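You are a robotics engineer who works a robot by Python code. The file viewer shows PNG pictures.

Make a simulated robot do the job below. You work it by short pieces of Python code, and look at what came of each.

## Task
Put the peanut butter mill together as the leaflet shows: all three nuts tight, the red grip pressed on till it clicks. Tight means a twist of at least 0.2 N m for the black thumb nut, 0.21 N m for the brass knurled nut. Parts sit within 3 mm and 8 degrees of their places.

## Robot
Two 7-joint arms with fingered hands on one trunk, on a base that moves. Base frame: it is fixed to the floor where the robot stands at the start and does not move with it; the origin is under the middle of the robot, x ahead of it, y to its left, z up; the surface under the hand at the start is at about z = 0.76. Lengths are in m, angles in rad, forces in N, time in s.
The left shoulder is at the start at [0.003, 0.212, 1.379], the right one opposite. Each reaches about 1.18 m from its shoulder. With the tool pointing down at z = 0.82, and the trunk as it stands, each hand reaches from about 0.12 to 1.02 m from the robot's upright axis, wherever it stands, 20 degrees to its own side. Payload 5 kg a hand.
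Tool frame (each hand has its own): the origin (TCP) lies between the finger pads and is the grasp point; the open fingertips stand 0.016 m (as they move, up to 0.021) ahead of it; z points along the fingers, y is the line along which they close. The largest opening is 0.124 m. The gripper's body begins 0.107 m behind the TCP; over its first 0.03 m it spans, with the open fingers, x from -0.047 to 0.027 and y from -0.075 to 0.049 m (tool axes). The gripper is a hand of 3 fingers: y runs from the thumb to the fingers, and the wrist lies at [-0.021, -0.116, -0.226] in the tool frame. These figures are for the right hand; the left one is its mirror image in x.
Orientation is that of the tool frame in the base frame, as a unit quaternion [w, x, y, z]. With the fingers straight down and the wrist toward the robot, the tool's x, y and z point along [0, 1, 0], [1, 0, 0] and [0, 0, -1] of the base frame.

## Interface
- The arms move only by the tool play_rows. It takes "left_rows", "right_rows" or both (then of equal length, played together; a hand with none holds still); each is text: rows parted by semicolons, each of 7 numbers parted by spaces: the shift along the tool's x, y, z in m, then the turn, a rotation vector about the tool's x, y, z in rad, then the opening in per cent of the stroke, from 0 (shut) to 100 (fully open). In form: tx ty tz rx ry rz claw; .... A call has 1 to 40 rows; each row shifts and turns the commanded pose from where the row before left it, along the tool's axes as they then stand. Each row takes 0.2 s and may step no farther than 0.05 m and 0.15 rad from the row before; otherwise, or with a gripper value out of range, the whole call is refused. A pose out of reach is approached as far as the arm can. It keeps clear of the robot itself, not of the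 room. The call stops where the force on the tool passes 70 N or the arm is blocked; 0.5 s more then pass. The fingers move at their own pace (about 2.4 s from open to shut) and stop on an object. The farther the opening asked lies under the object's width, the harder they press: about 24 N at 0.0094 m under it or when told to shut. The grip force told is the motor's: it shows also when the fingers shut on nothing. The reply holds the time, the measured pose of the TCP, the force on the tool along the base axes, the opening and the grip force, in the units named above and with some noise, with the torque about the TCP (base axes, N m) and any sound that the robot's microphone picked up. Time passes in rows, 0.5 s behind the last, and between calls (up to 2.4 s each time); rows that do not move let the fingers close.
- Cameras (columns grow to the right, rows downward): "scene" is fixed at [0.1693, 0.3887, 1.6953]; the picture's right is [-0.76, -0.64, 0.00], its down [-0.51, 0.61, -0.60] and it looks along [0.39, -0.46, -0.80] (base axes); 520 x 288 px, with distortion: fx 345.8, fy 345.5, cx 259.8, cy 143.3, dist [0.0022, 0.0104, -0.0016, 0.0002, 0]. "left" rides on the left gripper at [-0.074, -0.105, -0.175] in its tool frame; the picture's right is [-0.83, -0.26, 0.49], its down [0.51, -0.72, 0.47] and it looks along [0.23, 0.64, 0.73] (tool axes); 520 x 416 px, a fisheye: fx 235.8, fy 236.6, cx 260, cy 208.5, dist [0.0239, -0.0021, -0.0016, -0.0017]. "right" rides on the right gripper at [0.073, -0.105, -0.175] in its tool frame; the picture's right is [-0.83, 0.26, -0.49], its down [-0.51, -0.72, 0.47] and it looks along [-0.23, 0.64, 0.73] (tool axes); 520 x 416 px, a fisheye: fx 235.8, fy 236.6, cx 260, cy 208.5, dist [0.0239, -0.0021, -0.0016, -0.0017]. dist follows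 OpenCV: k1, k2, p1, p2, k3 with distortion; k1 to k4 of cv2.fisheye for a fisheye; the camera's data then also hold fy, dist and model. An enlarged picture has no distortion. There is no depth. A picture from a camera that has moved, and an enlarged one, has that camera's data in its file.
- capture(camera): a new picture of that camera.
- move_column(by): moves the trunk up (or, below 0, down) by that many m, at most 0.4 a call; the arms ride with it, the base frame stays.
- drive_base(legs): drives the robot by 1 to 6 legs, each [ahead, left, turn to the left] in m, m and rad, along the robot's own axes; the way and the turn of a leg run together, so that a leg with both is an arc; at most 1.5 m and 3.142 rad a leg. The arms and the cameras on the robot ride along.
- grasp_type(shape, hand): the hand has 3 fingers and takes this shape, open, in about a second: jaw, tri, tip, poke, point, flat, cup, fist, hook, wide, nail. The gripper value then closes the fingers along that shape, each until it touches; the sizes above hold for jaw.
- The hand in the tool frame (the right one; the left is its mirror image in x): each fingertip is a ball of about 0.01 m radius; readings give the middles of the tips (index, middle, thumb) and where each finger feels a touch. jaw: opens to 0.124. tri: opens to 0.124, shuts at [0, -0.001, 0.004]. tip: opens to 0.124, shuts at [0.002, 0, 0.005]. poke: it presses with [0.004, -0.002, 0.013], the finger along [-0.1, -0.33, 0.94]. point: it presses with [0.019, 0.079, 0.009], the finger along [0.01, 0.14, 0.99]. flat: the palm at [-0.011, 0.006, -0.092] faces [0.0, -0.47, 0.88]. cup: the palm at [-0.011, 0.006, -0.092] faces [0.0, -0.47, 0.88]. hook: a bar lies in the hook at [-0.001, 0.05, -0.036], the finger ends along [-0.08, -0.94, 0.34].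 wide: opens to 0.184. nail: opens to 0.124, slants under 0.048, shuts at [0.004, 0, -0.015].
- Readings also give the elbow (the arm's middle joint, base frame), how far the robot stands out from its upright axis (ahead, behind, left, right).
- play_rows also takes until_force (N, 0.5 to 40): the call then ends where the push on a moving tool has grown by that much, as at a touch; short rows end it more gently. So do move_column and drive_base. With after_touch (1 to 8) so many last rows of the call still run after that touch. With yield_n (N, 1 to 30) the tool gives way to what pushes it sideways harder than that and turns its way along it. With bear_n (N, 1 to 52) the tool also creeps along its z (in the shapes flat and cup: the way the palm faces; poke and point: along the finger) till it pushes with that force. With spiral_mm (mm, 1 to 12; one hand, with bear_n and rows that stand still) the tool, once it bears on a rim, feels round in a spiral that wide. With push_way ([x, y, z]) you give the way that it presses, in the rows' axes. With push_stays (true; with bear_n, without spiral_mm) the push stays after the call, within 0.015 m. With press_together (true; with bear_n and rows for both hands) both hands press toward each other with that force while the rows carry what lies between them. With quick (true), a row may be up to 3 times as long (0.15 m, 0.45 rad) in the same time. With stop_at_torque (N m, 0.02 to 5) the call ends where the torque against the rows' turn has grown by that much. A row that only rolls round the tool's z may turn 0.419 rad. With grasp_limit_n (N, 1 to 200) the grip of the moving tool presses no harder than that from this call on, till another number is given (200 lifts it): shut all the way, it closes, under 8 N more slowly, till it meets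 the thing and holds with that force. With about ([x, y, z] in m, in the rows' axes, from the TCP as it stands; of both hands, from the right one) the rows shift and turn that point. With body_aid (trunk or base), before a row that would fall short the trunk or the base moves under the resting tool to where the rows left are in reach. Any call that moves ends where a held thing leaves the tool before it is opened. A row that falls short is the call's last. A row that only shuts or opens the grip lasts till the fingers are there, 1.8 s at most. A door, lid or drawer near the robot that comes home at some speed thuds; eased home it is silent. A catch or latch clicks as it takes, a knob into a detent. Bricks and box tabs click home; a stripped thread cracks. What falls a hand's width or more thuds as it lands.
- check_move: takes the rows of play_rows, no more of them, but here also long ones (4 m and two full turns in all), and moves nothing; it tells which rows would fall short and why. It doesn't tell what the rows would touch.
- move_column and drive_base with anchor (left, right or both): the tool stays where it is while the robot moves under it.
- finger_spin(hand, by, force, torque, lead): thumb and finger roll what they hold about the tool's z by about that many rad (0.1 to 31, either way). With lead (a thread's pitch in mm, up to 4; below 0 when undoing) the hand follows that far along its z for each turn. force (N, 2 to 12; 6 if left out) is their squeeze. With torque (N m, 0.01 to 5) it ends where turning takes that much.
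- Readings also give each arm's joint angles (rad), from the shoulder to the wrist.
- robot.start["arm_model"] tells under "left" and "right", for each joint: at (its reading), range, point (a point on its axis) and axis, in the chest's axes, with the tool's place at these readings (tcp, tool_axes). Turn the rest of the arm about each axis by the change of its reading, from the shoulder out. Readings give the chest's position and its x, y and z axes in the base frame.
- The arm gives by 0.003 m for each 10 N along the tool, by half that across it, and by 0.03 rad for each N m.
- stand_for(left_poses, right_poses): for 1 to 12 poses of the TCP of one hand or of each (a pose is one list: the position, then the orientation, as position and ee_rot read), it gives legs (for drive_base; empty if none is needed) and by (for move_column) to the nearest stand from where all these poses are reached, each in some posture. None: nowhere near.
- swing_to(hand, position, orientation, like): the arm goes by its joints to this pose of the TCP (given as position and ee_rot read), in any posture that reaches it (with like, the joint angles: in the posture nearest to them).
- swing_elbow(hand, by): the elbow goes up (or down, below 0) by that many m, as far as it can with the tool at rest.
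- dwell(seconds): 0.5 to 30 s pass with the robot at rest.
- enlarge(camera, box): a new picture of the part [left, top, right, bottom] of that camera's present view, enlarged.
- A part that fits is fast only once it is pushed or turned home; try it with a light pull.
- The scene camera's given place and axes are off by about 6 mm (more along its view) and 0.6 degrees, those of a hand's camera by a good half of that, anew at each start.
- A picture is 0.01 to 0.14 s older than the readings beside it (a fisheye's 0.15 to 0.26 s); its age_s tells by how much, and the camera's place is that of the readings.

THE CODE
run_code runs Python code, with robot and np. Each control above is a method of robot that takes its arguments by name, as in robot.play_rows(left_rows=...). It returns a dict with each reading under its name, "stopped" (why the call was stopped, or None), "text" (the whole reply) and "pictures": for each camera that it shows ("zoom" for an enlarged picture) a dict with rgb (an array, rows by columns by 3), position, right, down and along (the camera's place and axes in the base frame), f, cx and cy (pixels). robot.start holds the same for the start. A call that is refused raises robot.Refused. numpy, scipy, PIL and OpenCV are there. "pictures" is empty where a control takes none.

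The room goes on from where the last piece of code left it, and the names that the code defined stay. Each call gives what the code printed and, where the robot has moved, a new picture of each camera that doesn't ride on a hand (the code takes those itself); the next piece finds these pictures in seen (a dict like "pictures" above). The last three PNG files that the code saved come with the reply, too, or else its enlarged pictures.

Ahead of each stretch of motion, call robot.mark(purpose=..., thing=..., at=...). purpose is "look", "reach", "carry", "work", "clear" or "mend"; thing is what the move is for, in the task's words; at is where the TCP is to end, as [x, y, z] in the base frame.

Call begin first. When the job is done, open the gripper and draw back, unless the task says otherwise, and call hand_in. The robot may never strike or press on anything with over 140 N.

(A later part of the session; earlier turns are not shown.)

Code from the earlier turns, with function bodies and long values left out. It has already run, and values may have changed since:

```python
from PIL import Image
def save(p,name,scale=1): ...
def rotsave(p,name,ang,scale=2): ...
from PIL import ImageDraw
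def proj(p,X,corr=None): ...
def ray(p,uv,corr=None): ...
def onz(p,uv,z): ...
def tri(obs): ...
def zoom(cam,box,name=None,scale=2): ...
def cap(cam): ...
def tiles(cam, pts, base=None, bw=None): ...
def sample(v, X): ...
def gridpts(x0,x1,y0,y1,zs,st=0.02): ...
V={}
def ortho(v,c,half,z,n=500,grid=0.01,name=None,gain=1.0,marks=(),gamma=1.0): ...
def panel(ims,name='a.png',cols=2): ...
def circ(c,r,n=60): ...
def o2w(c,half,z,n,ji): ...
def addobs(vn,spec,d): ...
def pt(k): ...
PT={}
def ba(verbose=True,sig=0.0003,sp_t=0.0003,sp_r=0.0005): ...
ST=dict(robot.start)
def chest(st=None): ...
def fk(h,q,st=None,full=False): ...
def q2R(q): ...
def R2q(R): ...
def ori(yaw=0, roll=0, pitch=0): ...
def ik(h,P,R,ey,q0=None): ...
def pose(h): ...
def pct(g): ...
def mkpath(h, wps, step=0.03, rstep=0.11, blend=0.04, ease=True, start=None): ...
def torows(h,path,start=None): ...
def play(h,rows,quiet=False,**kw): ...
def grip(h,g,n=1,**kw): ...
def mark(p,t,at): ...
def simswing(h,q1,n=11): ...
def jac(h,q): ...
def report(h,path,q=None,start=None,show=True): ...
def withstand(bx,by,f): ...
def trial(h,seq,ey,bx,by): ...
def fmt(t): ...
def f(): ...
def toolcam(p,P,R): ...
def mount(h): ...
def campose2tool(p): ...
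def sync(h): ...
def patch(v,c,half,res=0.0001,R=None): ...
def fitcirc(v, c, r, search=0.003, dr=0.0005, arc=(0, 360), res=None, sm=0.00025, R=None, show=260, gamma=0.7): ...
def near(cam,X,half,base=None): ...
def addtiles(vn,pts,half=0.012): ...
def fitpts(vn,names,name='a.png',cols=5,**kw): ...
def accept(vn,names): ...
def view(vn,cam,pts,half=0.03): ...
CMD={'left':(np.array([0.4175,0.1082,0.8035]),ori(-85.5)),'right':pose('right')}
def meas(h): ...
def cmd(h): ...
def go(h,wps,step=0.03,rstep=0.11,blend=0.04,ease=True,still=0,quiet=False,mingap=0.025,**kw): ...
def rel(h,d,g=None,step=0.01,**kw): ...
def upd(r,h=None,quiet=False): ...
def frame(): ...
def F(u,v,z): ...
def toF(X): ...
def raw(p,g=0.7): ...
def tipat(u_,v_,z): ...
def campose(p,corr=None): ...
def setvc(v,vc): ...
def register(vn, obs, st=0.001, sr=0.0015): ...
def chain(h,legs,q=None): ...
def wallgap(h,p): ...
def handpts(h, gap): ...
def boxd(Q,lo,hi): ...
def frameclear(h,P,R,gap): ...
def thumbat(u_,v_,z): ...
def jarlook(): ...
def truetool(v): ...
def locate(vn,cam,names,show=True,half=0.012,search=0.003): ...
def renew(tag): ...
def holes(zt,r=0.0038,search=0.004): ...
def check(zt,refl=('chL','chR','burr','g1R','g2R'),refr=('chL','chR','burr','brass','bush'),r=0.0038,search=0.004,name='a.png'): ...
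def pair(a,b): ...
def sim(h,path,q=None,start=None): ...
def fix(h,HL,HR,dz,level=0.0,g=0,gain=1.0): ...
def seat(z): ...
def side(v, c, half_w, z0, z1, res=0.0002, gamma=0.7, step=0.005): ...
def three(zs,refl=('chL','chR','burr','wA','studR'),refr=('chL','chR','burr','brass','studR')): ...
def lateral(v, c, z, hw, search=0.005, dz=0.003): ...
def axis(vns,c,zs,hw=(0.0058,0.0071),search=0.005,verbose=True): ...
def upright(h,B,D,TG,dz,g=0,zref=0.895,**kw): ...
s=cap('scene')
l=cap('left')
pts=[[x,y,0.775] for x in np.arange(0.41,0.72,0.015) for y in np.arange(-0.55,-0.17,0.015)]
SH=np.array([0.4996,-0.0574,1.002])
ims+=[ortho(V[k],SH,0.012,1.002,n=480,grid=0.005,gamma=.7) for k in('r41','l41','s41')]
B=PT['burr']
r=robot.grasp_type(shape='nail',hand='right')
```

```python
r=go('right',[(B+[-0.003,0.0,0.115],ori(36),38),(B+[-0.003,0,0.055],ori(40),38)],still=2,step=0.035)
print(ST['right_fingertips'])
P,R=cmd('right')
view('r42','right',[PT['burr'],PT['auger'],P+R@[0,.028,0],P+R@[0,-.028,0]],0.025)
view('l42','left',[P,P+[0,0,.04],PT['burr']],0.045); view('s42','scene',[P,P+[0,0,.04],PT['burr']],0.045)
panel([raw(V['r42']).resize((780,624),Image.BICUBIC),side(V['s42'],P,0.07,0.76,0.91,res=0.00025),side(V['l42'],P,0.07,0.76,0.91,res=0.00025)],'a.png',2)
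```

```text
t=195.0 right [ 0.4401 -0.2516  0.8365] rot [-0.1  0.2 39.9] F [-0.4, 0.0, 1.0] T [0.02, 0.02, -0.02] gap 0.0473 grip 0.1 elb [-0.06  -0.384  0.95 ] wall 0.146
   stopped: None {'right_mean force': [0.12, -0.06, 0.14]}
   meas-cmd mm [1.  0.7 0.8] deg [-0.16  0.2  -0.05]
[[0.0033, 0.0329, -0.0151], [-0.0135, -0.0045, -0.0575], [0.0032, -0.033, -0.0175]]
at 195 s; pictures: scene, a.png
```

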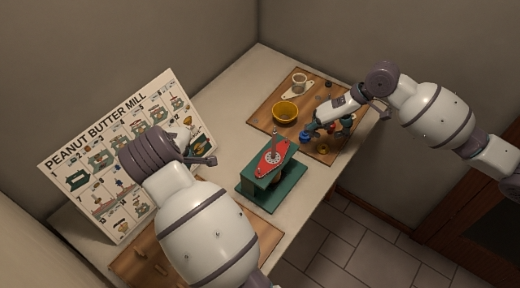

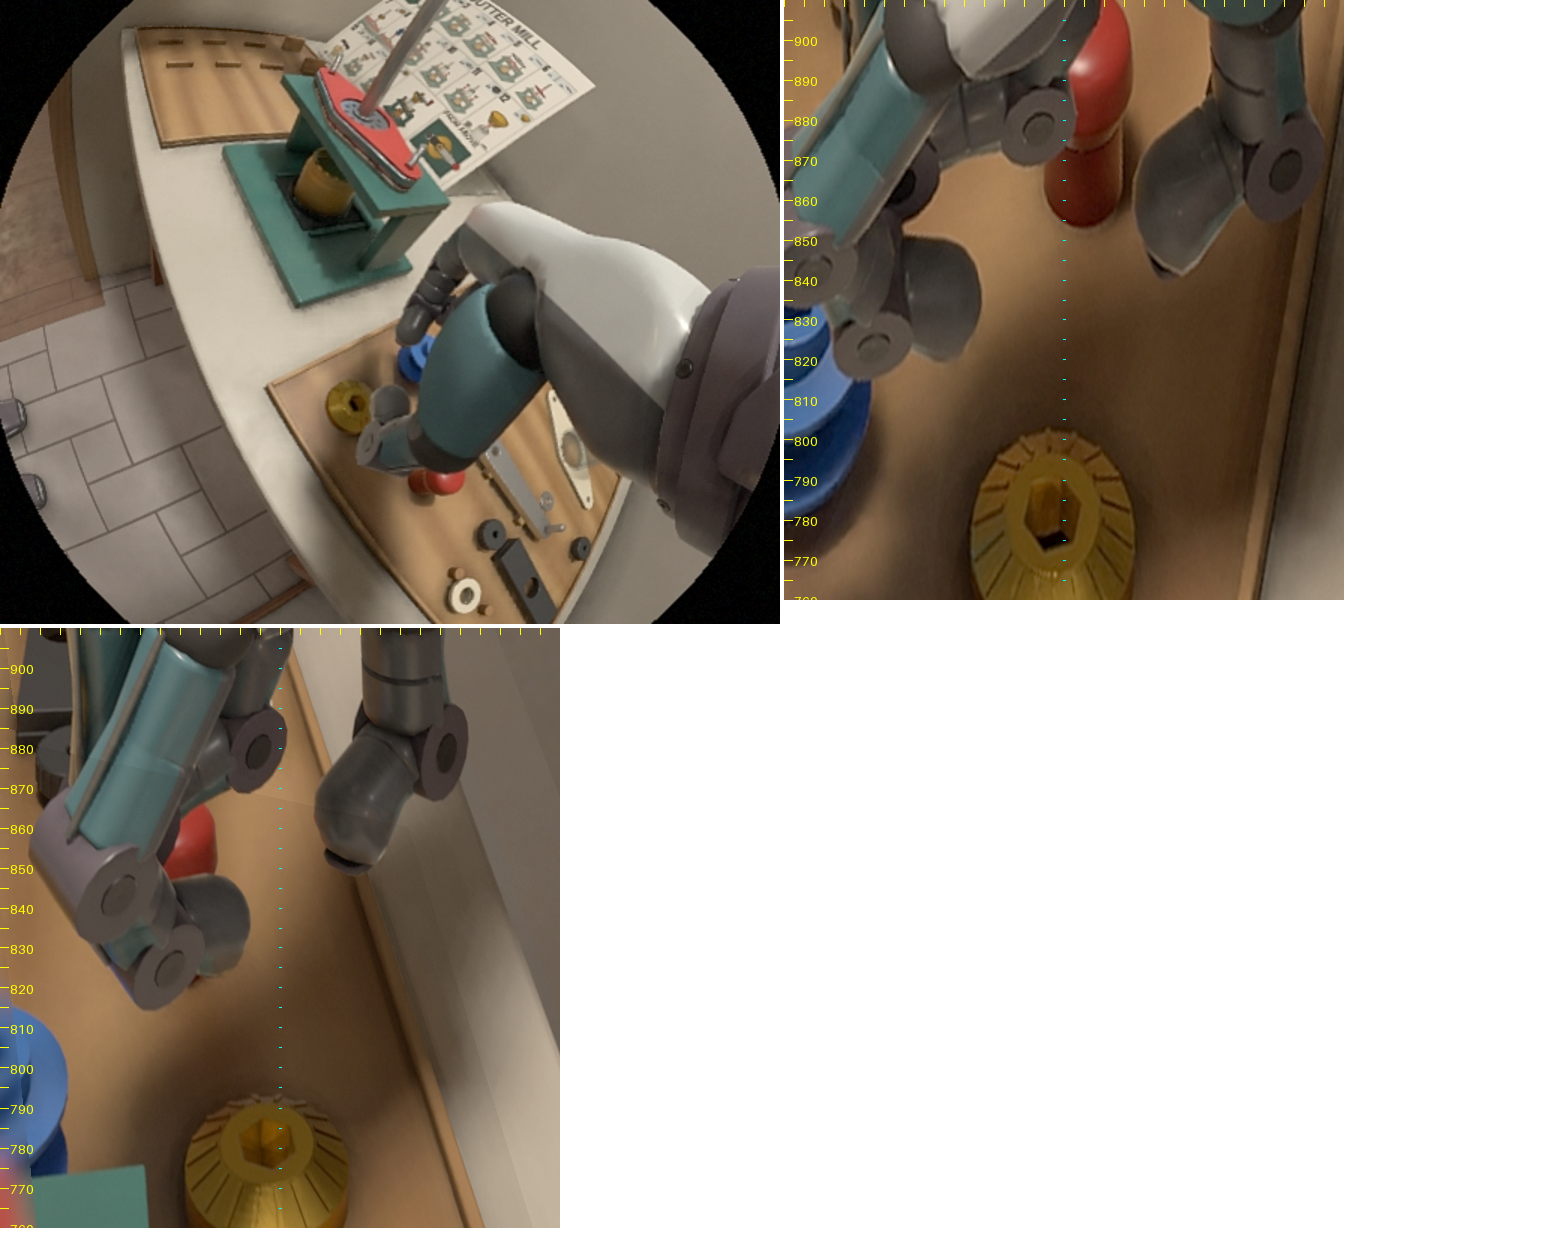

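```python
Pm,Rm=meas('right'); T=np.array(ST['right_fingertips']); TW=Pm+T@Rm.T; print(TW)
ims=[]
for vn,cam in(('r42','right'),('l42','left'),('s42','scene')):
    addtiles(vn,[TW[0],TW[2]],0.018)
def face(v,c,half,res=0.0001,gamma=0.55,marks=()):
    C,_=campose(v); n=np.array(c)-C; n/=np.linalg.norm(n); e=np.cross(n,[0,0,1.]); e/=np.linalg.norm(e); u=np.cross(e,n)
    N=int(2*half/res); ii,jj=np.mgrid[0:N,0:N]
    X=np.array(c)+(-half+(jj+.5)*res)[...,None]*e+(half-(ii+.5)*res)[...,None]*u
    im=Image.fromarray((255*(sample(v,X)/255.)**gamma).astype(np.uint8)); d=ImageDraw.Draw(im)
    for mk in marks:
        Q=np.array(mk,float).reshape(-1,3); Q=C+(Q-C)*(((np.array(c)-C)@n)/((Q-C)@n))[:,None]-c
        pts=[((q@e+half)/res-.5,(half-q@u)/res-.5) for q in Q]
        if len(pts)==1:
            j,i=pts[0]; d.line([j-4,i-4,j+4,i+4],fill=(255,0,255)); d.line([j-4,i+4,j+4,i-4],fill=(255,0,255))
        elif len(pts)>12:
            for q in pts: d.point(q,fill=(255,0,255))
        else: d.line(pts,fill=(255,0,255))
    im.info['f']=(np.array(c),e,u,half,res); return im
def f2uv(v,im,ji):
    c,e,u,half,res=im.info['f']; return proj(v,c+(-half+(ji[0]+.5)*res)*e+(half-(ji[1]+.5)*res)*u)
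IM={}
for k in (0,2):
    for vn in('r42','l42','s42'):
        IM[(k,vn)]=face(V[vn],TW[k],0.025,marks=[TW[k]]); ims.append(IM[(k,vn)])
panel(ims,'a.png',3)
```

```text
[[ 0.4633 -0.2279  0.8515]
 [ 0.4455 -0.2647  0.894 ]
 [ 0.4128 -0.2703  0.8541]]
at 195 s; pictures: a.png
```

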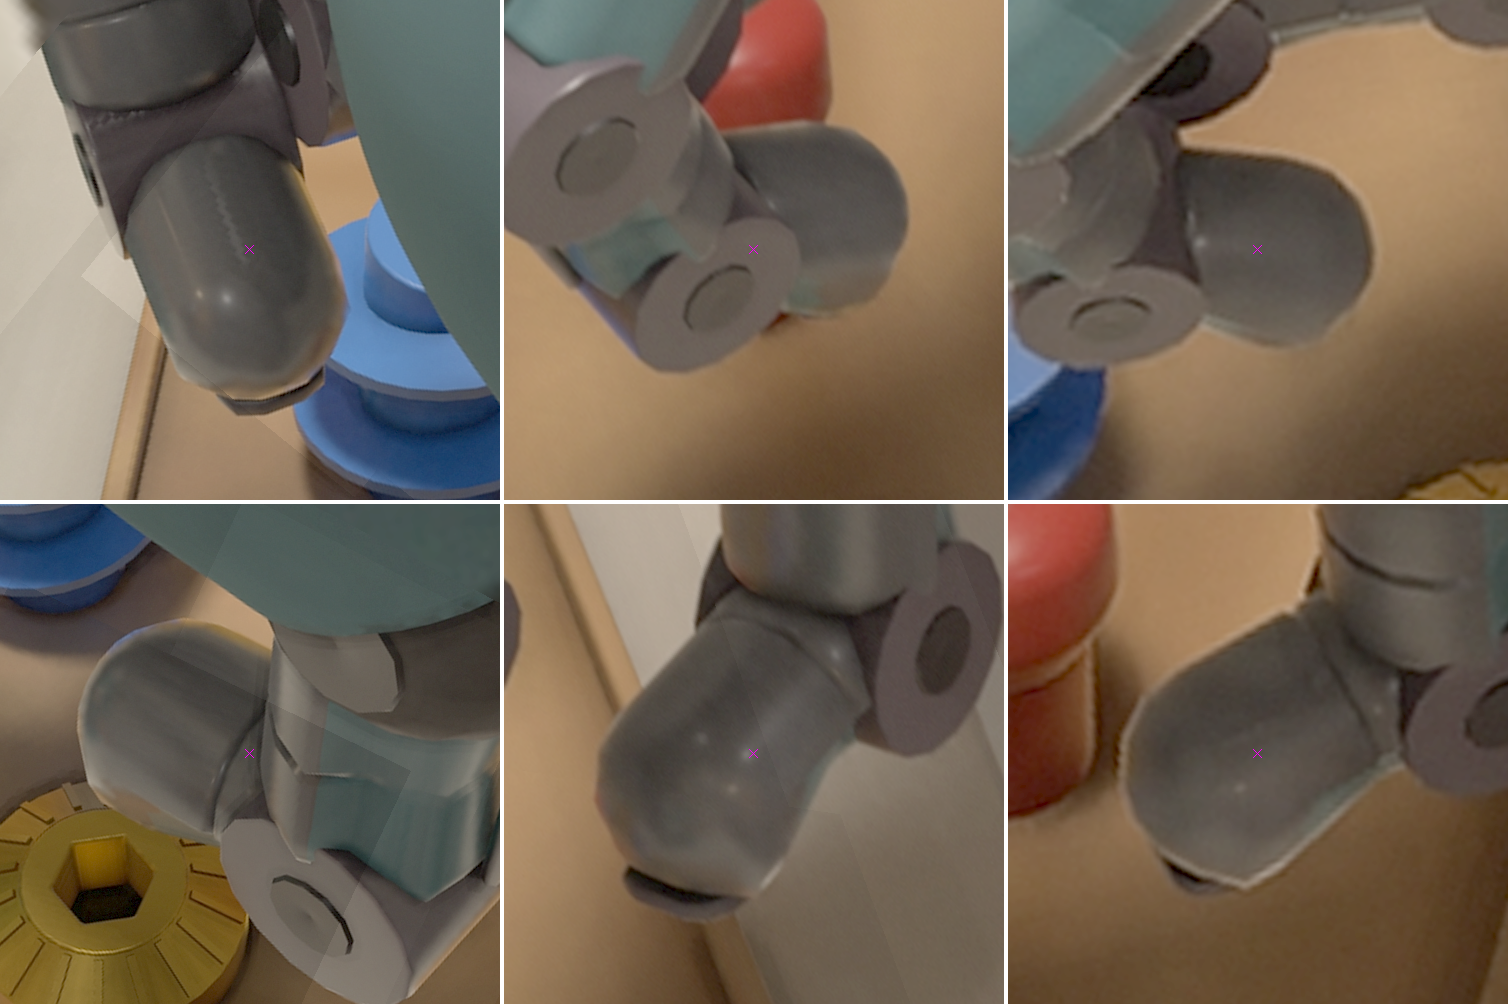

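```python
def onplane(v,uv,P,n):
    C,d=ray(v,uv); return C+d*((P-C)@n)/(d@n)
for k,vn,ji in[(2,'l42',(179,403)),(2,'s42',(183,383)),(0,'r42',(272,400)),(0,'l42',(272,322))]:
    for x0 in(0.002,0.004):
        X=onplane(V[vn],f2uv(V[vn],IM[(k,vn)],ji),Pm+Rm[:,0]*x0,Rm[:,0]); print(k,vn,(Rm.T@(X-Pm)*1000).round(1))
# burr relative to the hand, from the right camera
cc,r_,o=fitcirc(V['r42'],PT['burr'],0.0113,search=0.004,dr=0.0002,arc=[(-10,200)]); print(cc,r_,(Rm.T@(cc-Pm)*1000).round(1))
cc2,r_,o2=fitcirc(V['r42'],PT['auger'],0.012,search=0.004,dr=0.0005,arc=[(60,220)]); print(cc2,r_,PT['auger'])
panel([o,o2,side(V['l41'],B,0.03,0.755,0.80,res=0.0001),side(V['l42'],B,0.03,0.755,0.80,res=0.0001)],'a.png',2)
print(PT['burr'])
```

```text
2 l42 [  2.  -23.8  -2.9]
2 l42 [  4.  -21.7  -5. ]
2 s42 [  2.  -26.2   2. ]
2 s42 [  4.  -25.5  -0.6]
0 r42 [ 2.  30.2  5.7]
0 r42 [ 4.  26.3  0.6]
0 l42 [ 2.  28.8 -3. ]
0 l42 [ 4.  30.5 -5.1]
[ 0.4407 -0.2511  0.7807] 0.011617857142857142 [-0.   1.  55.8]
[ 0.5104 -0.2433  0.812 ] 0.011339285714285715 [ 0.5118 -0.2447  0.812 ]
[ 0.4421 -0.2523  0.7807]
at 195 s; pictures: a.png
```

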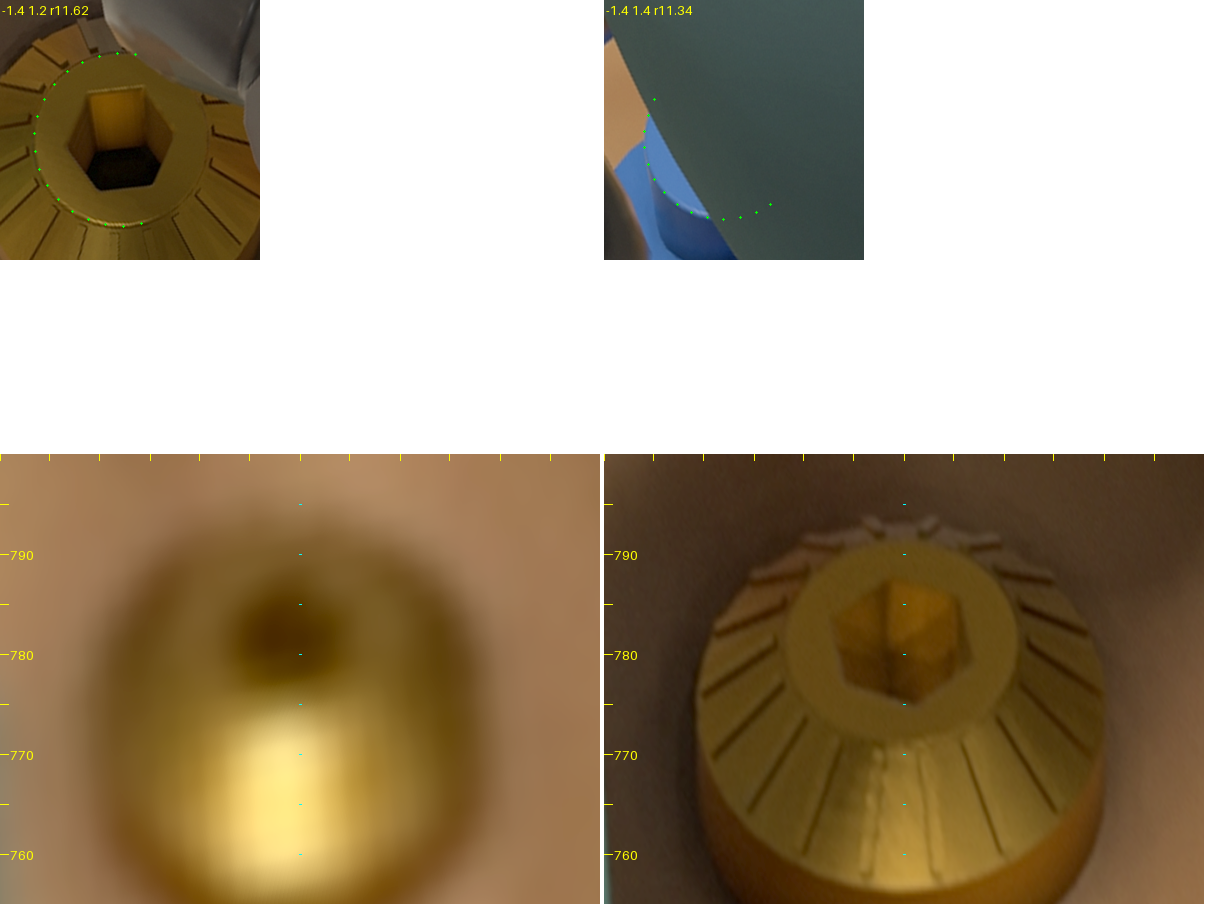

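```python
addtiles('l42',[B-[0,0,0.01]],0.03); addtiles('r42',[B-[0,0,0.01]],0.03); addtiles('s42',[B-[0,0,0.01]],0.03)
def ring(c,r,z,n=60): 
    a=np.linspace(0,2*np.pi,n); return np.stack([c[0]+r*np.cos(a),c[1]+r*np.sin(a),np.full(n,z)],1)
ims=[]
for vn,c in(('l42',B+[0.0002,-0.0007,0]),('s42',B),('r42',cc)):
    ims.append(face(V[vn],B-[0,0,.007],0.03,marks=[ring(c,0.0115,0.7807),ring(c,0.0205,0.775),ring(c,0.0205,0.766)]))
panel(ims,'a.png',3)
```

```text
at 195 s; pictures: a.png
```

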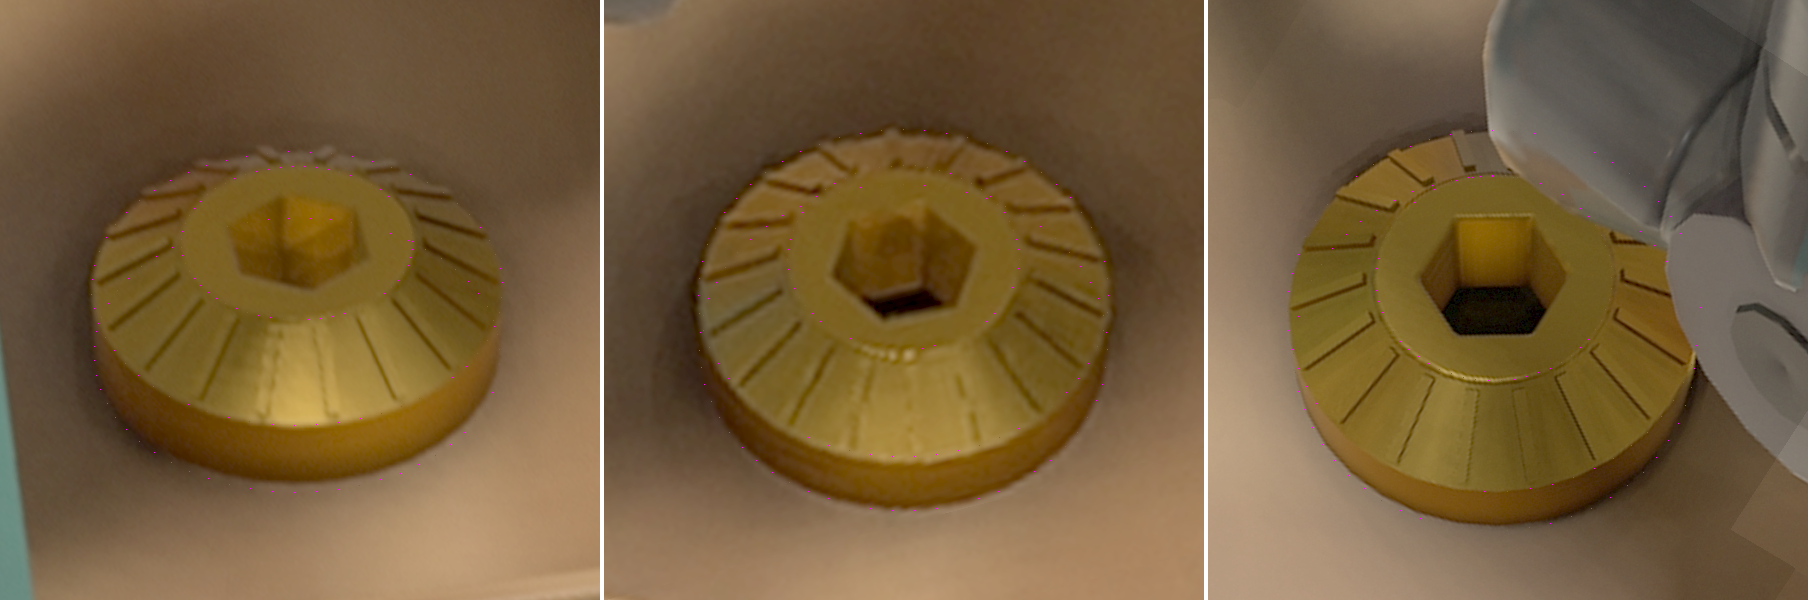

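```python
P,R=cmd('right'); P1=P+R@np.array([-0.0038,0.0008,0])
r=go('right',[([P1[0],P1[1],0.815],None,None),([P1[0],P1[1],0.786],None,None)],step=0.012,blend=0.01,quiet=True)
r=go('right',[([P1[0],P1[1],0.762],None,None)],step=0.003,ease=False,until_force=2.5)
print(r['text'])
```

```text
t=198.3 right [ 0.444  -0.2554  0.7756] rot [-0.2  0.2 39.9] F [0.2, 0.7, 0.3] T [0.02, -0.04, 0.0] gap 0.0481 grip 0.0 elb [-0.068 -0.38   0.945] wall 0.149
   stopped: stopped in row 6 (right hand): the force on the tool changed by as much as was asked; the commanded pose now lies on the row's line, as far along as the tool got {}
   meas-cmd mm [ 1.9 -0.7  0. ] deg [-0.31  0.15 -0.05]
t: 198.3
left_position: [0.6006, 0.1566, 0.9785]
left_ee_rot: [0.001, 0.913, 0.407, -0.003]
left_contact_force: [-0.3, 1.2, 0.1]
left_ft_torque: [-0.02, 0.02, 0.01]
left_finger_gap: 0.037
left_grasp_force: 0.1
left_shape: tip
left_fingertips: [[-0.0013, 0.0272, 0.0054], [0.0125, -0.0042, -0.0572], [-0.0002, -0.0295, 0.0042]]
left_joint angles: [0.799, 0.234, -0.19, 1.4, 0.674, -1.478, -0.506]
left_elbow: [0.1213, 0.3024, 1.0419]
right_position: [0.444, -0.2554, 0.7756]
right_ee_rot: [0.0, 0.423, 0.906, -0.003]
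right_contact_force: [0.2, 0.7, 0.3]
right_ft_torque: [0.02, -0.04, 0.0]
right_finger_gap: 0.0481
right_grasp_force: 0.0
right_shape: nail
right_fingertips: [[0.0033, 0.0329, -0.0151], [-0.0135, -0.0045, -0.0575], [0.003, -0.0329, -0.0171]]
right_joint angles: [0.33, 0.339, -0.098, 1.606, 0.719, -1.244, -0.613]
right_elbow: [-0.068, -0.3805, 0.9452]
right joints allow a turn about the tool's z of: [4.189, -2.967]
trunk travel left (down, up): [-0.563, 0.0]
robot x, y, heading: [-0.2028, -0.0152, 0.001]
stands out: [0.861, 0.26, 0.394, 0.454]
chest position: [-0.2182, -0.0127, 1.3812]
chest axes: [[0.9928, 0.0009, -0.1194], [-0.0009, 1.0, 0.0], [0.1194, 0.0001, 0.9928]]
stops so far: 1
stopped in row 6 (right hand): the force on the tool changed by as much as was asked; the commanded pose now lies on the row's line, as far along as the tool got
at 198 s; pictures: scene
```

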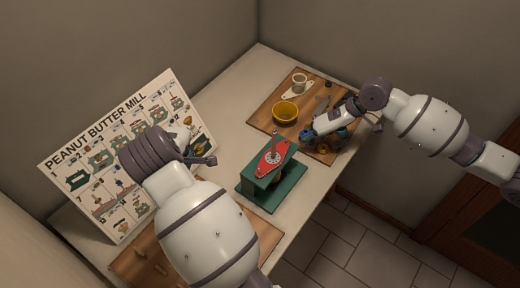

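```python
Pm,Rm=meas('right'); T=np.array(ST['right_fingertips']); TW=Pm+T@Rm.T
ims=[]
for vn,cam in(('r43','right'),('l43','left'),('s43','scene')):
    view(vn,cam,[B,TW[0],TW[2]],0.03); ims.append(face(V[vn],B,0.055,res=0.00018,marks=[TW[0],TW[2],ring(B,0.0115,0.7807)]))
panel(ims,'a.png',3)
```

```text
at 198 s; pictures: a.png
```

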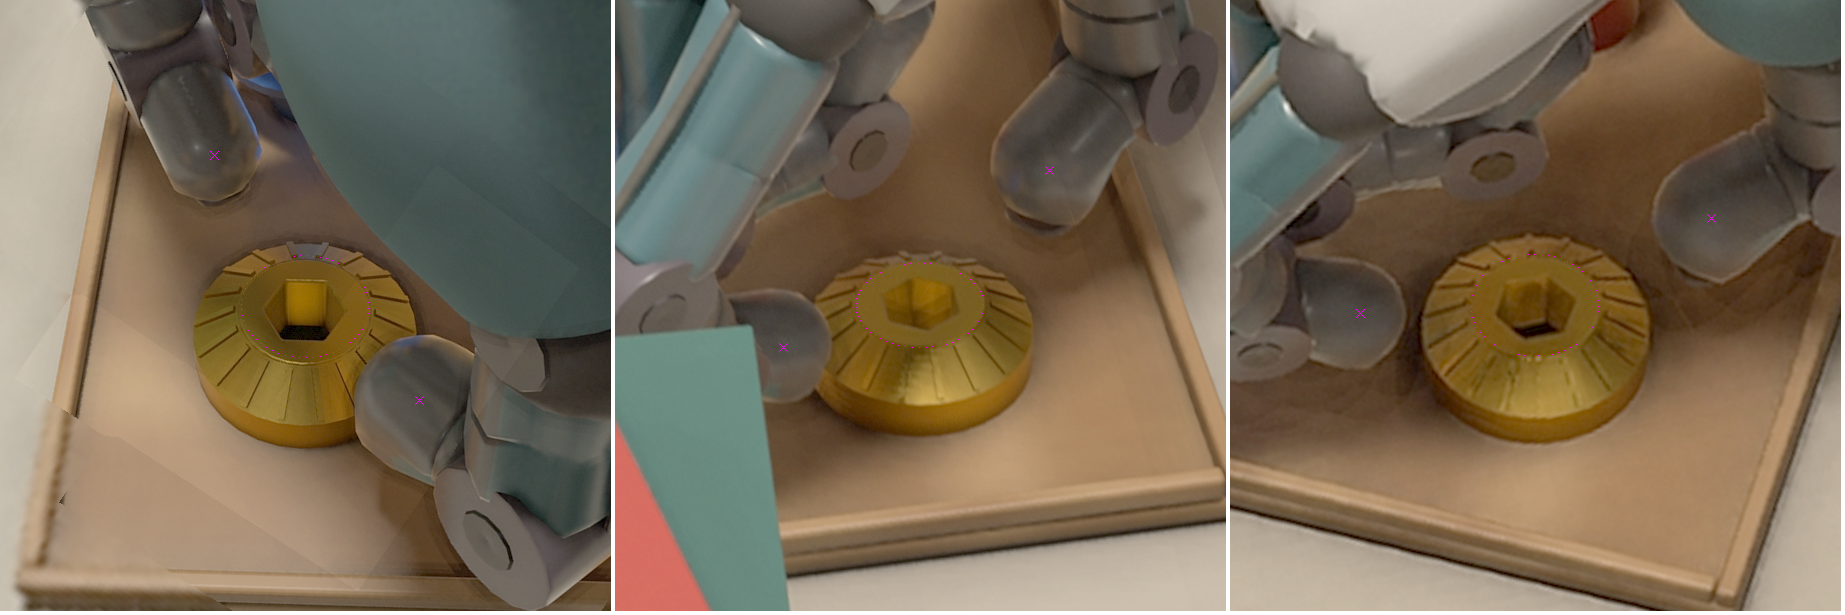

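```python
A=PT['auger']; ims=[]
for vn in('r43','l43','s43'):
    addtiles(vn,[A,A+[-0.02,0.01,0],A-[0,0,.03]],0.03); ims.append(face(V[vn],A+[-.01,0,-.005],0.055,res=0.00018,marks=[ring(A,0.0115,0.812)]))
panel(ims,'a.png',3); print(Rm.T@(A-Pm))
```

```text
[-0.0354  0.0587 -0.0366]
at 198 s; pictures: a.png
```

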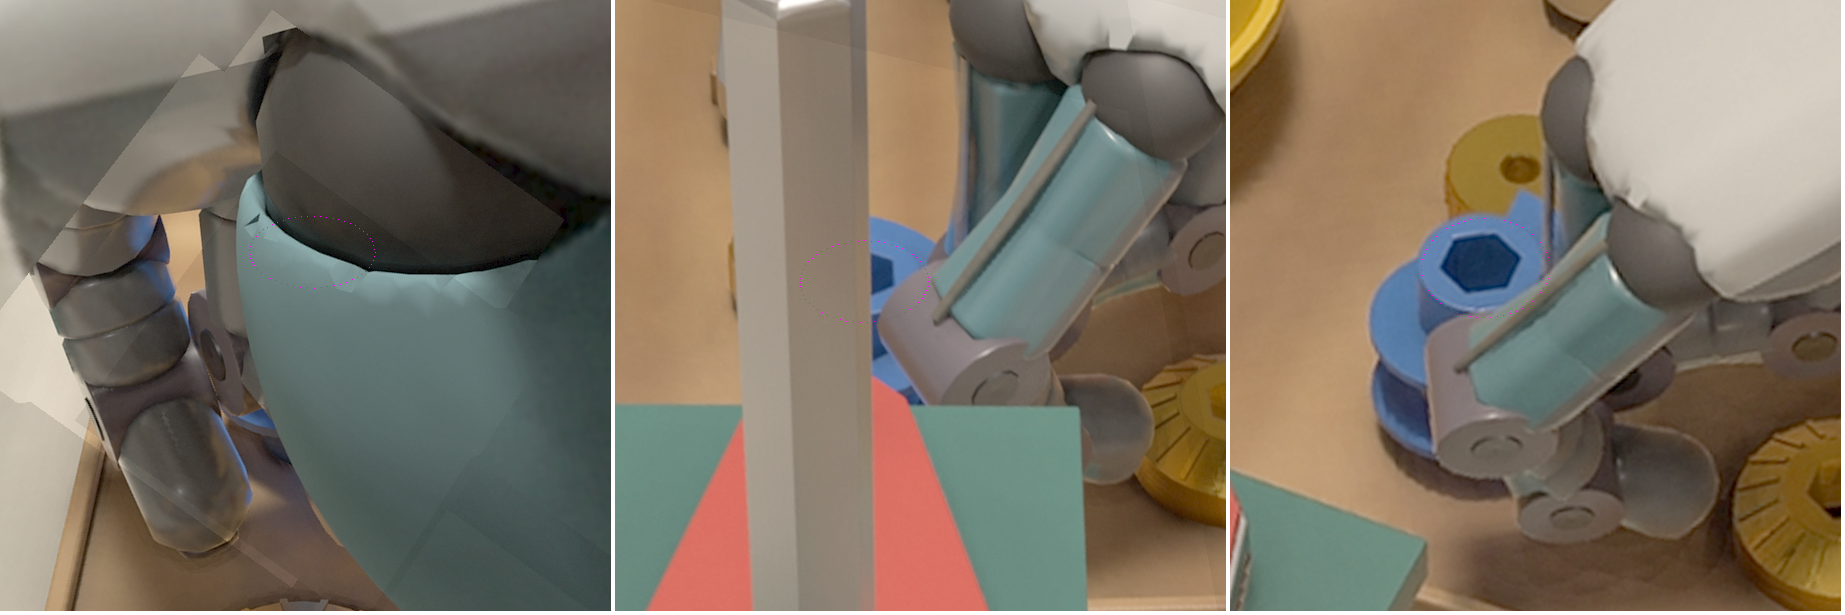

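```python
cc,r_,o=fitcirc(V['r43'],PT['burr'],0.0115,search=0.004,dr=0.0002,arc=[(-60,230)]); print(cc,r_,(Rm.T@(cc-Pm)*1000).round(1),(Rm.T@(B-Pm)*1000).round(1))
e=Rm.T@(cc-Pm); e[2]=0
P,R=cmd('right'); Bc=P+R@(e+[-0.0006,-0.0002,0])   # burr axis in commanded terms
R2=ori(52); P2=Bc-R2@np.array([0.0032,0,0]); print(P,P2)
r=go('right',[([P2[0],P2[1],P[2]+0.0005],R2,None)],rstep=0.08,ease=False,quiet=True)
r=go('right',[([P2[0],P2[1],0.761],None,None)],step=0.0025,ease=False,until_force=3)
print({k:v for k,v in r.items() if 'touch' in k})
o.save('a.png')
```

```text
[ 0.4414 -0.2525  0.7807] 0.011639285714285715 [ 3.9 -0.1 -5.1] [ 3.6  0.5 -5.1]
[ 0.4421 -0.2547  0.7756] [ 0.4423 -0.2544  0.7756]
t=201.1 right [ 0.4424 -0.2544  0.7622] rot [ 0.2  0.2 51.9] F [-0.4, 0.8, 1.2] T [0.01, 0.0, 0.03] gap 0.0481 grip 0.0 elb [-0.051 -0.396  0.957] wall 0.133
   stopped: None {'right_touch': [[0.0076, 0.0287, -0.0043], None, None]}
   meas-cmd mm [ 0.1 -0.   1.2] deg [ 0.07  0.22 -0.07]
{'right_touch': [[0.0076, 0.0287, -0.0043], None, None]}
at 201 s; pictures: scene, a.png
```

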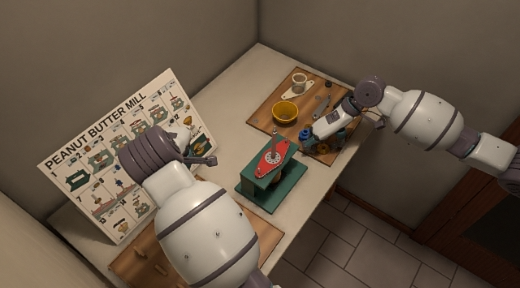

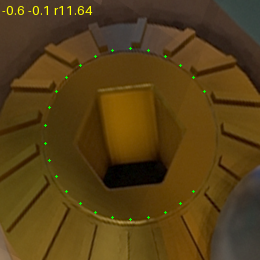

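```python
r=grip('right',0,1,grasp_limit_n=5,bear_n=3)
print({k:v for k,v in r.items() if 'touch' in k or 'fingertips' in k}); print(r['text'].split('\n')[-1])
Pm,Rm=meas('right'); T=np.array(ST['right_fingertips']); TW=Pm+T@Rm.T
ims=[]
for vn,cam in(('r43','right'),('l43','left'),('s43','scene')):
    view(vn,cam,[B],0.045); ims.append(face(V[vn],B-[0,0,.005],0.04,res=0.00013,marks=[TW[0],TW[2],ring(B,0.0115,0.7807)]))
panel(ims,'a.png',3)
```

```text
t=202.8 right [ 0.4427 -0.254   0.7621] rot [ 0.2  0.  51.9] F [0.9, 0.7, 4.3] T [0.02, 0.0, 0.02] gap 0.0338 grip 5.1 elb [-0.051 -0.396  0.957] wall 0.133
   stopped: None {'right_touch': [[0.0068, 0.0195, -0.0097], None, [0.0017, -0.0204, -0.0109]]}
{'left_fingertips': [[-0.0013, 0.0272, 0.0054], [0.0125, -0.0042, -0.0572], [-0.0003, -0.0291, 0.004]], 'right_fingertips': [[0.0044, 0.0255, -0.014], [-0.013, -0.0047, -0.0659], [0.0034, -0.0284, -0.0157]], 'right_touch': [[0.0068, 0.0195, -0.0097], None, [0.0017, -0.0204, -0.0109]]}
stops so far: 1
at 203 s; pictures: scene, a.png
```

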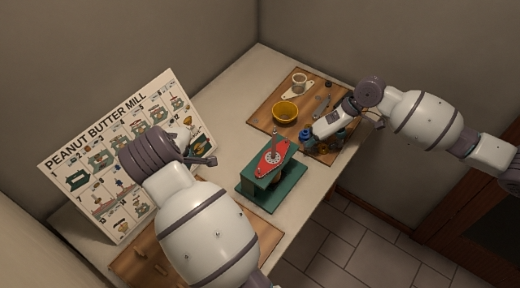

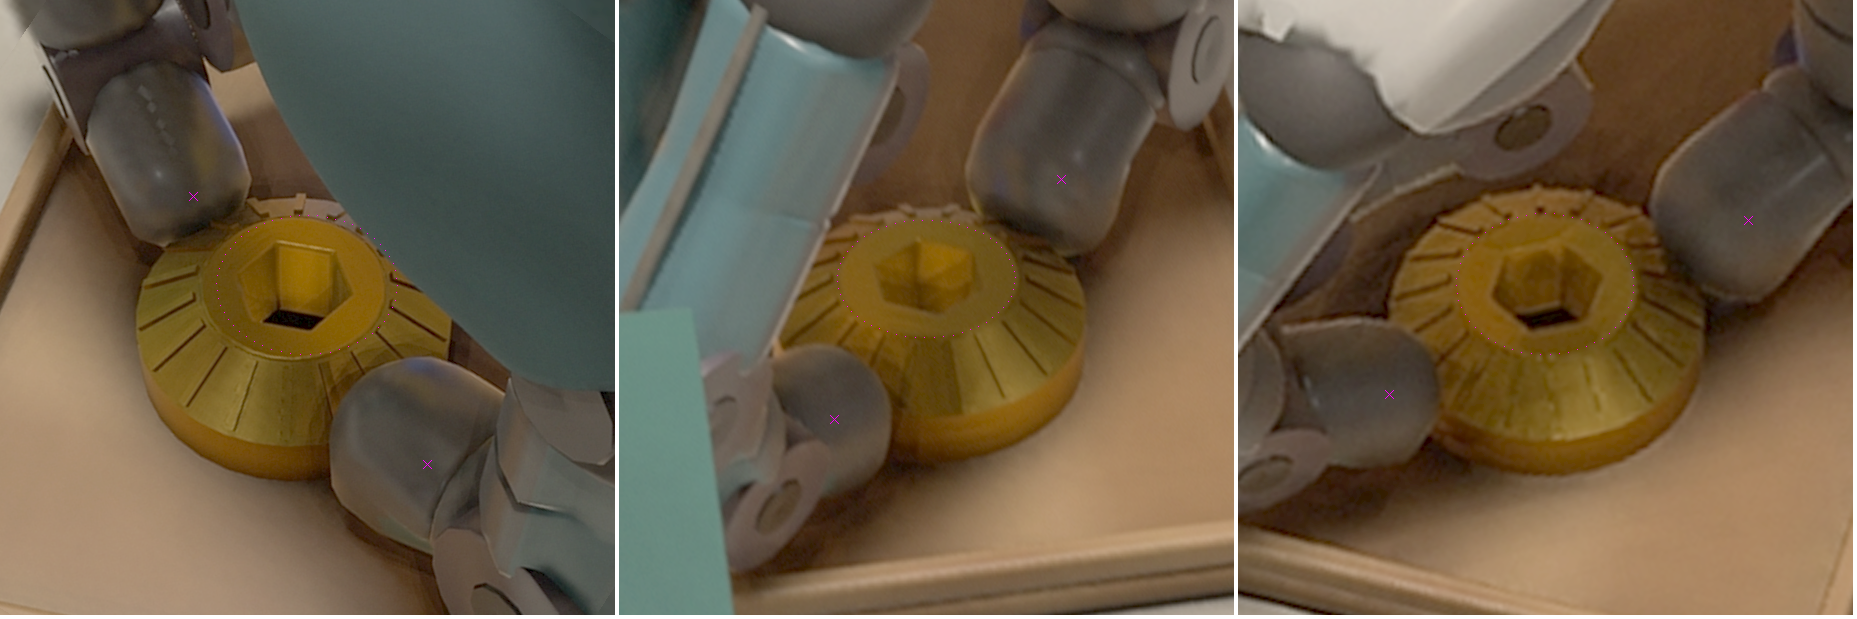

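```python
P,R=cmd('right'); CMD['right']=(np.array([P[0],P[1],0.7613]),R)
mark('carry','brass burr',[0.4996,-0.0574,0.885])
r=rel('right',[0,0,0.04],step=0.008,ease=False,still=2)
print(ST['right_fingertips'])
Pm,Rm=meas('right'); B1=B+[0,0,Pm[2]-0.7621]
ims=[]
for vn,cam in(('r44','right'),('l44','left'),('s44','scene')):
    view(vn,cam,[B1],0.045); ims.append(face(V[vn],B1-[0,0,.005],0.04,res=0.00013,marks=[ring(B1,0.0115,B1[2]),ring(B1,0.0205,B1[2]-0.0147)]))
panel(ims,'a.png',3)
```

```text
t=204.6 right [ 0.444  -0.2558  0.7995] rot [ 0.2  0.2 51.9] F [-0.1, -0.3, -1.3] T [0.0, 0.01, -0.01] gap 0.0309 grip 4.7 elb [-0.046 -0.404  0.959] wall 0.124
   stopped: None {'right_mean force': [0.1, 0.23, -1.12], 'right_touch': [[-0.0013, 0.0193, -0.0048], None, [-0.0034, -0.0209, -0.0045]]}
   meas-cmd mm [ 1.7 -1.4 -1.8] deg [ 0.07  0.22 -0.07]
[[0.0041, 0.0255, -0.0132], [-0.0131, -0.0033, -0.0684], [0.0035, -0.0279, -0.0164]]
at 205 s; pictures: scene, a.png
```

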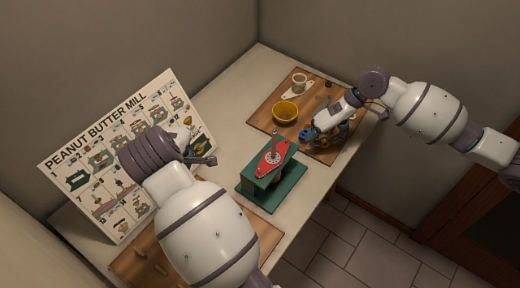

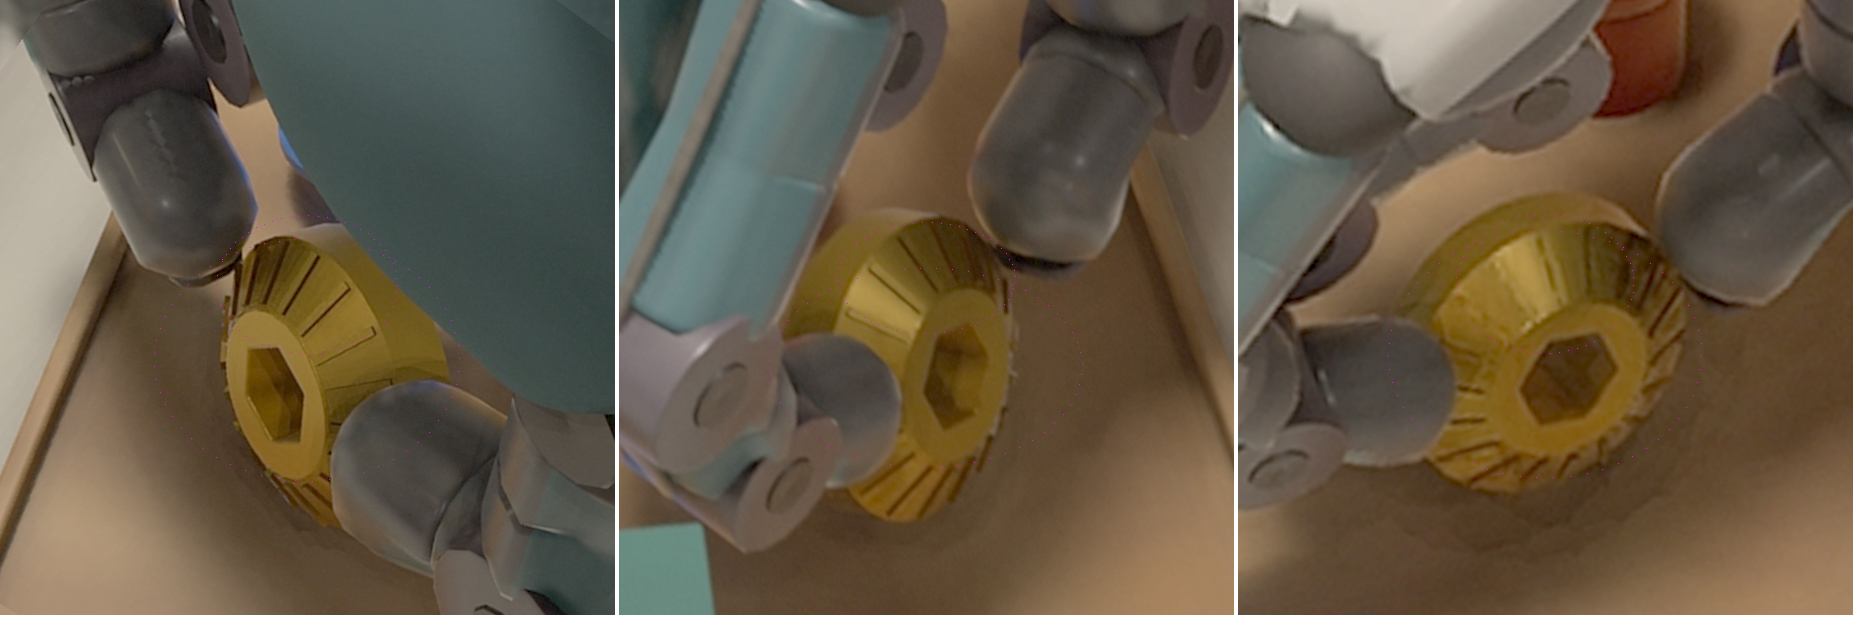

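```python
def ring3(c,ax,r,n=48):
    ax=np.array(ax)/np.linalg.norm(ax); e=np.cross(ax,[0.3,0.9,0.1]); e/=np.linalg.norm(e); f=np.cross(ax,e); a=np.linspace(0,2*np.pi,n)
    return np.array(c)+r*(np.cos(a)[:,None]*e+np.sin(a)[:,None]*f)
ims=[]; IM={}
for vn,cam in(('r45','right'),('l45','left'),('s45','scene')):
    view(vn,cam,[B1],0.045); IM[vn]=face(V[vn],B1-[0,0,.005],0.04,res=0.00013); ims.append(IM[vn])
panel(ims,'a.png',3)
X,res=tri([(V['r45'],f2uv(V['r45'],IM['r45'],(274,394))),(V['l45'],f2uv(V['l45'],IM['l45'],(957-619,377))),(V['s45'],f2uv(V['s45'],IM['s45'],(1569-1238,377)))])
print(X,res,Rm.T@(X-Pm))
```

```text
[ 0.4373 -0.2505  0.8018] [0.0018745890462436412, 0.0009887670166729078, 0.0008883088370131561] [ 0.0085  0.     -0.0022]
at 205 s; pictures: a.png
```

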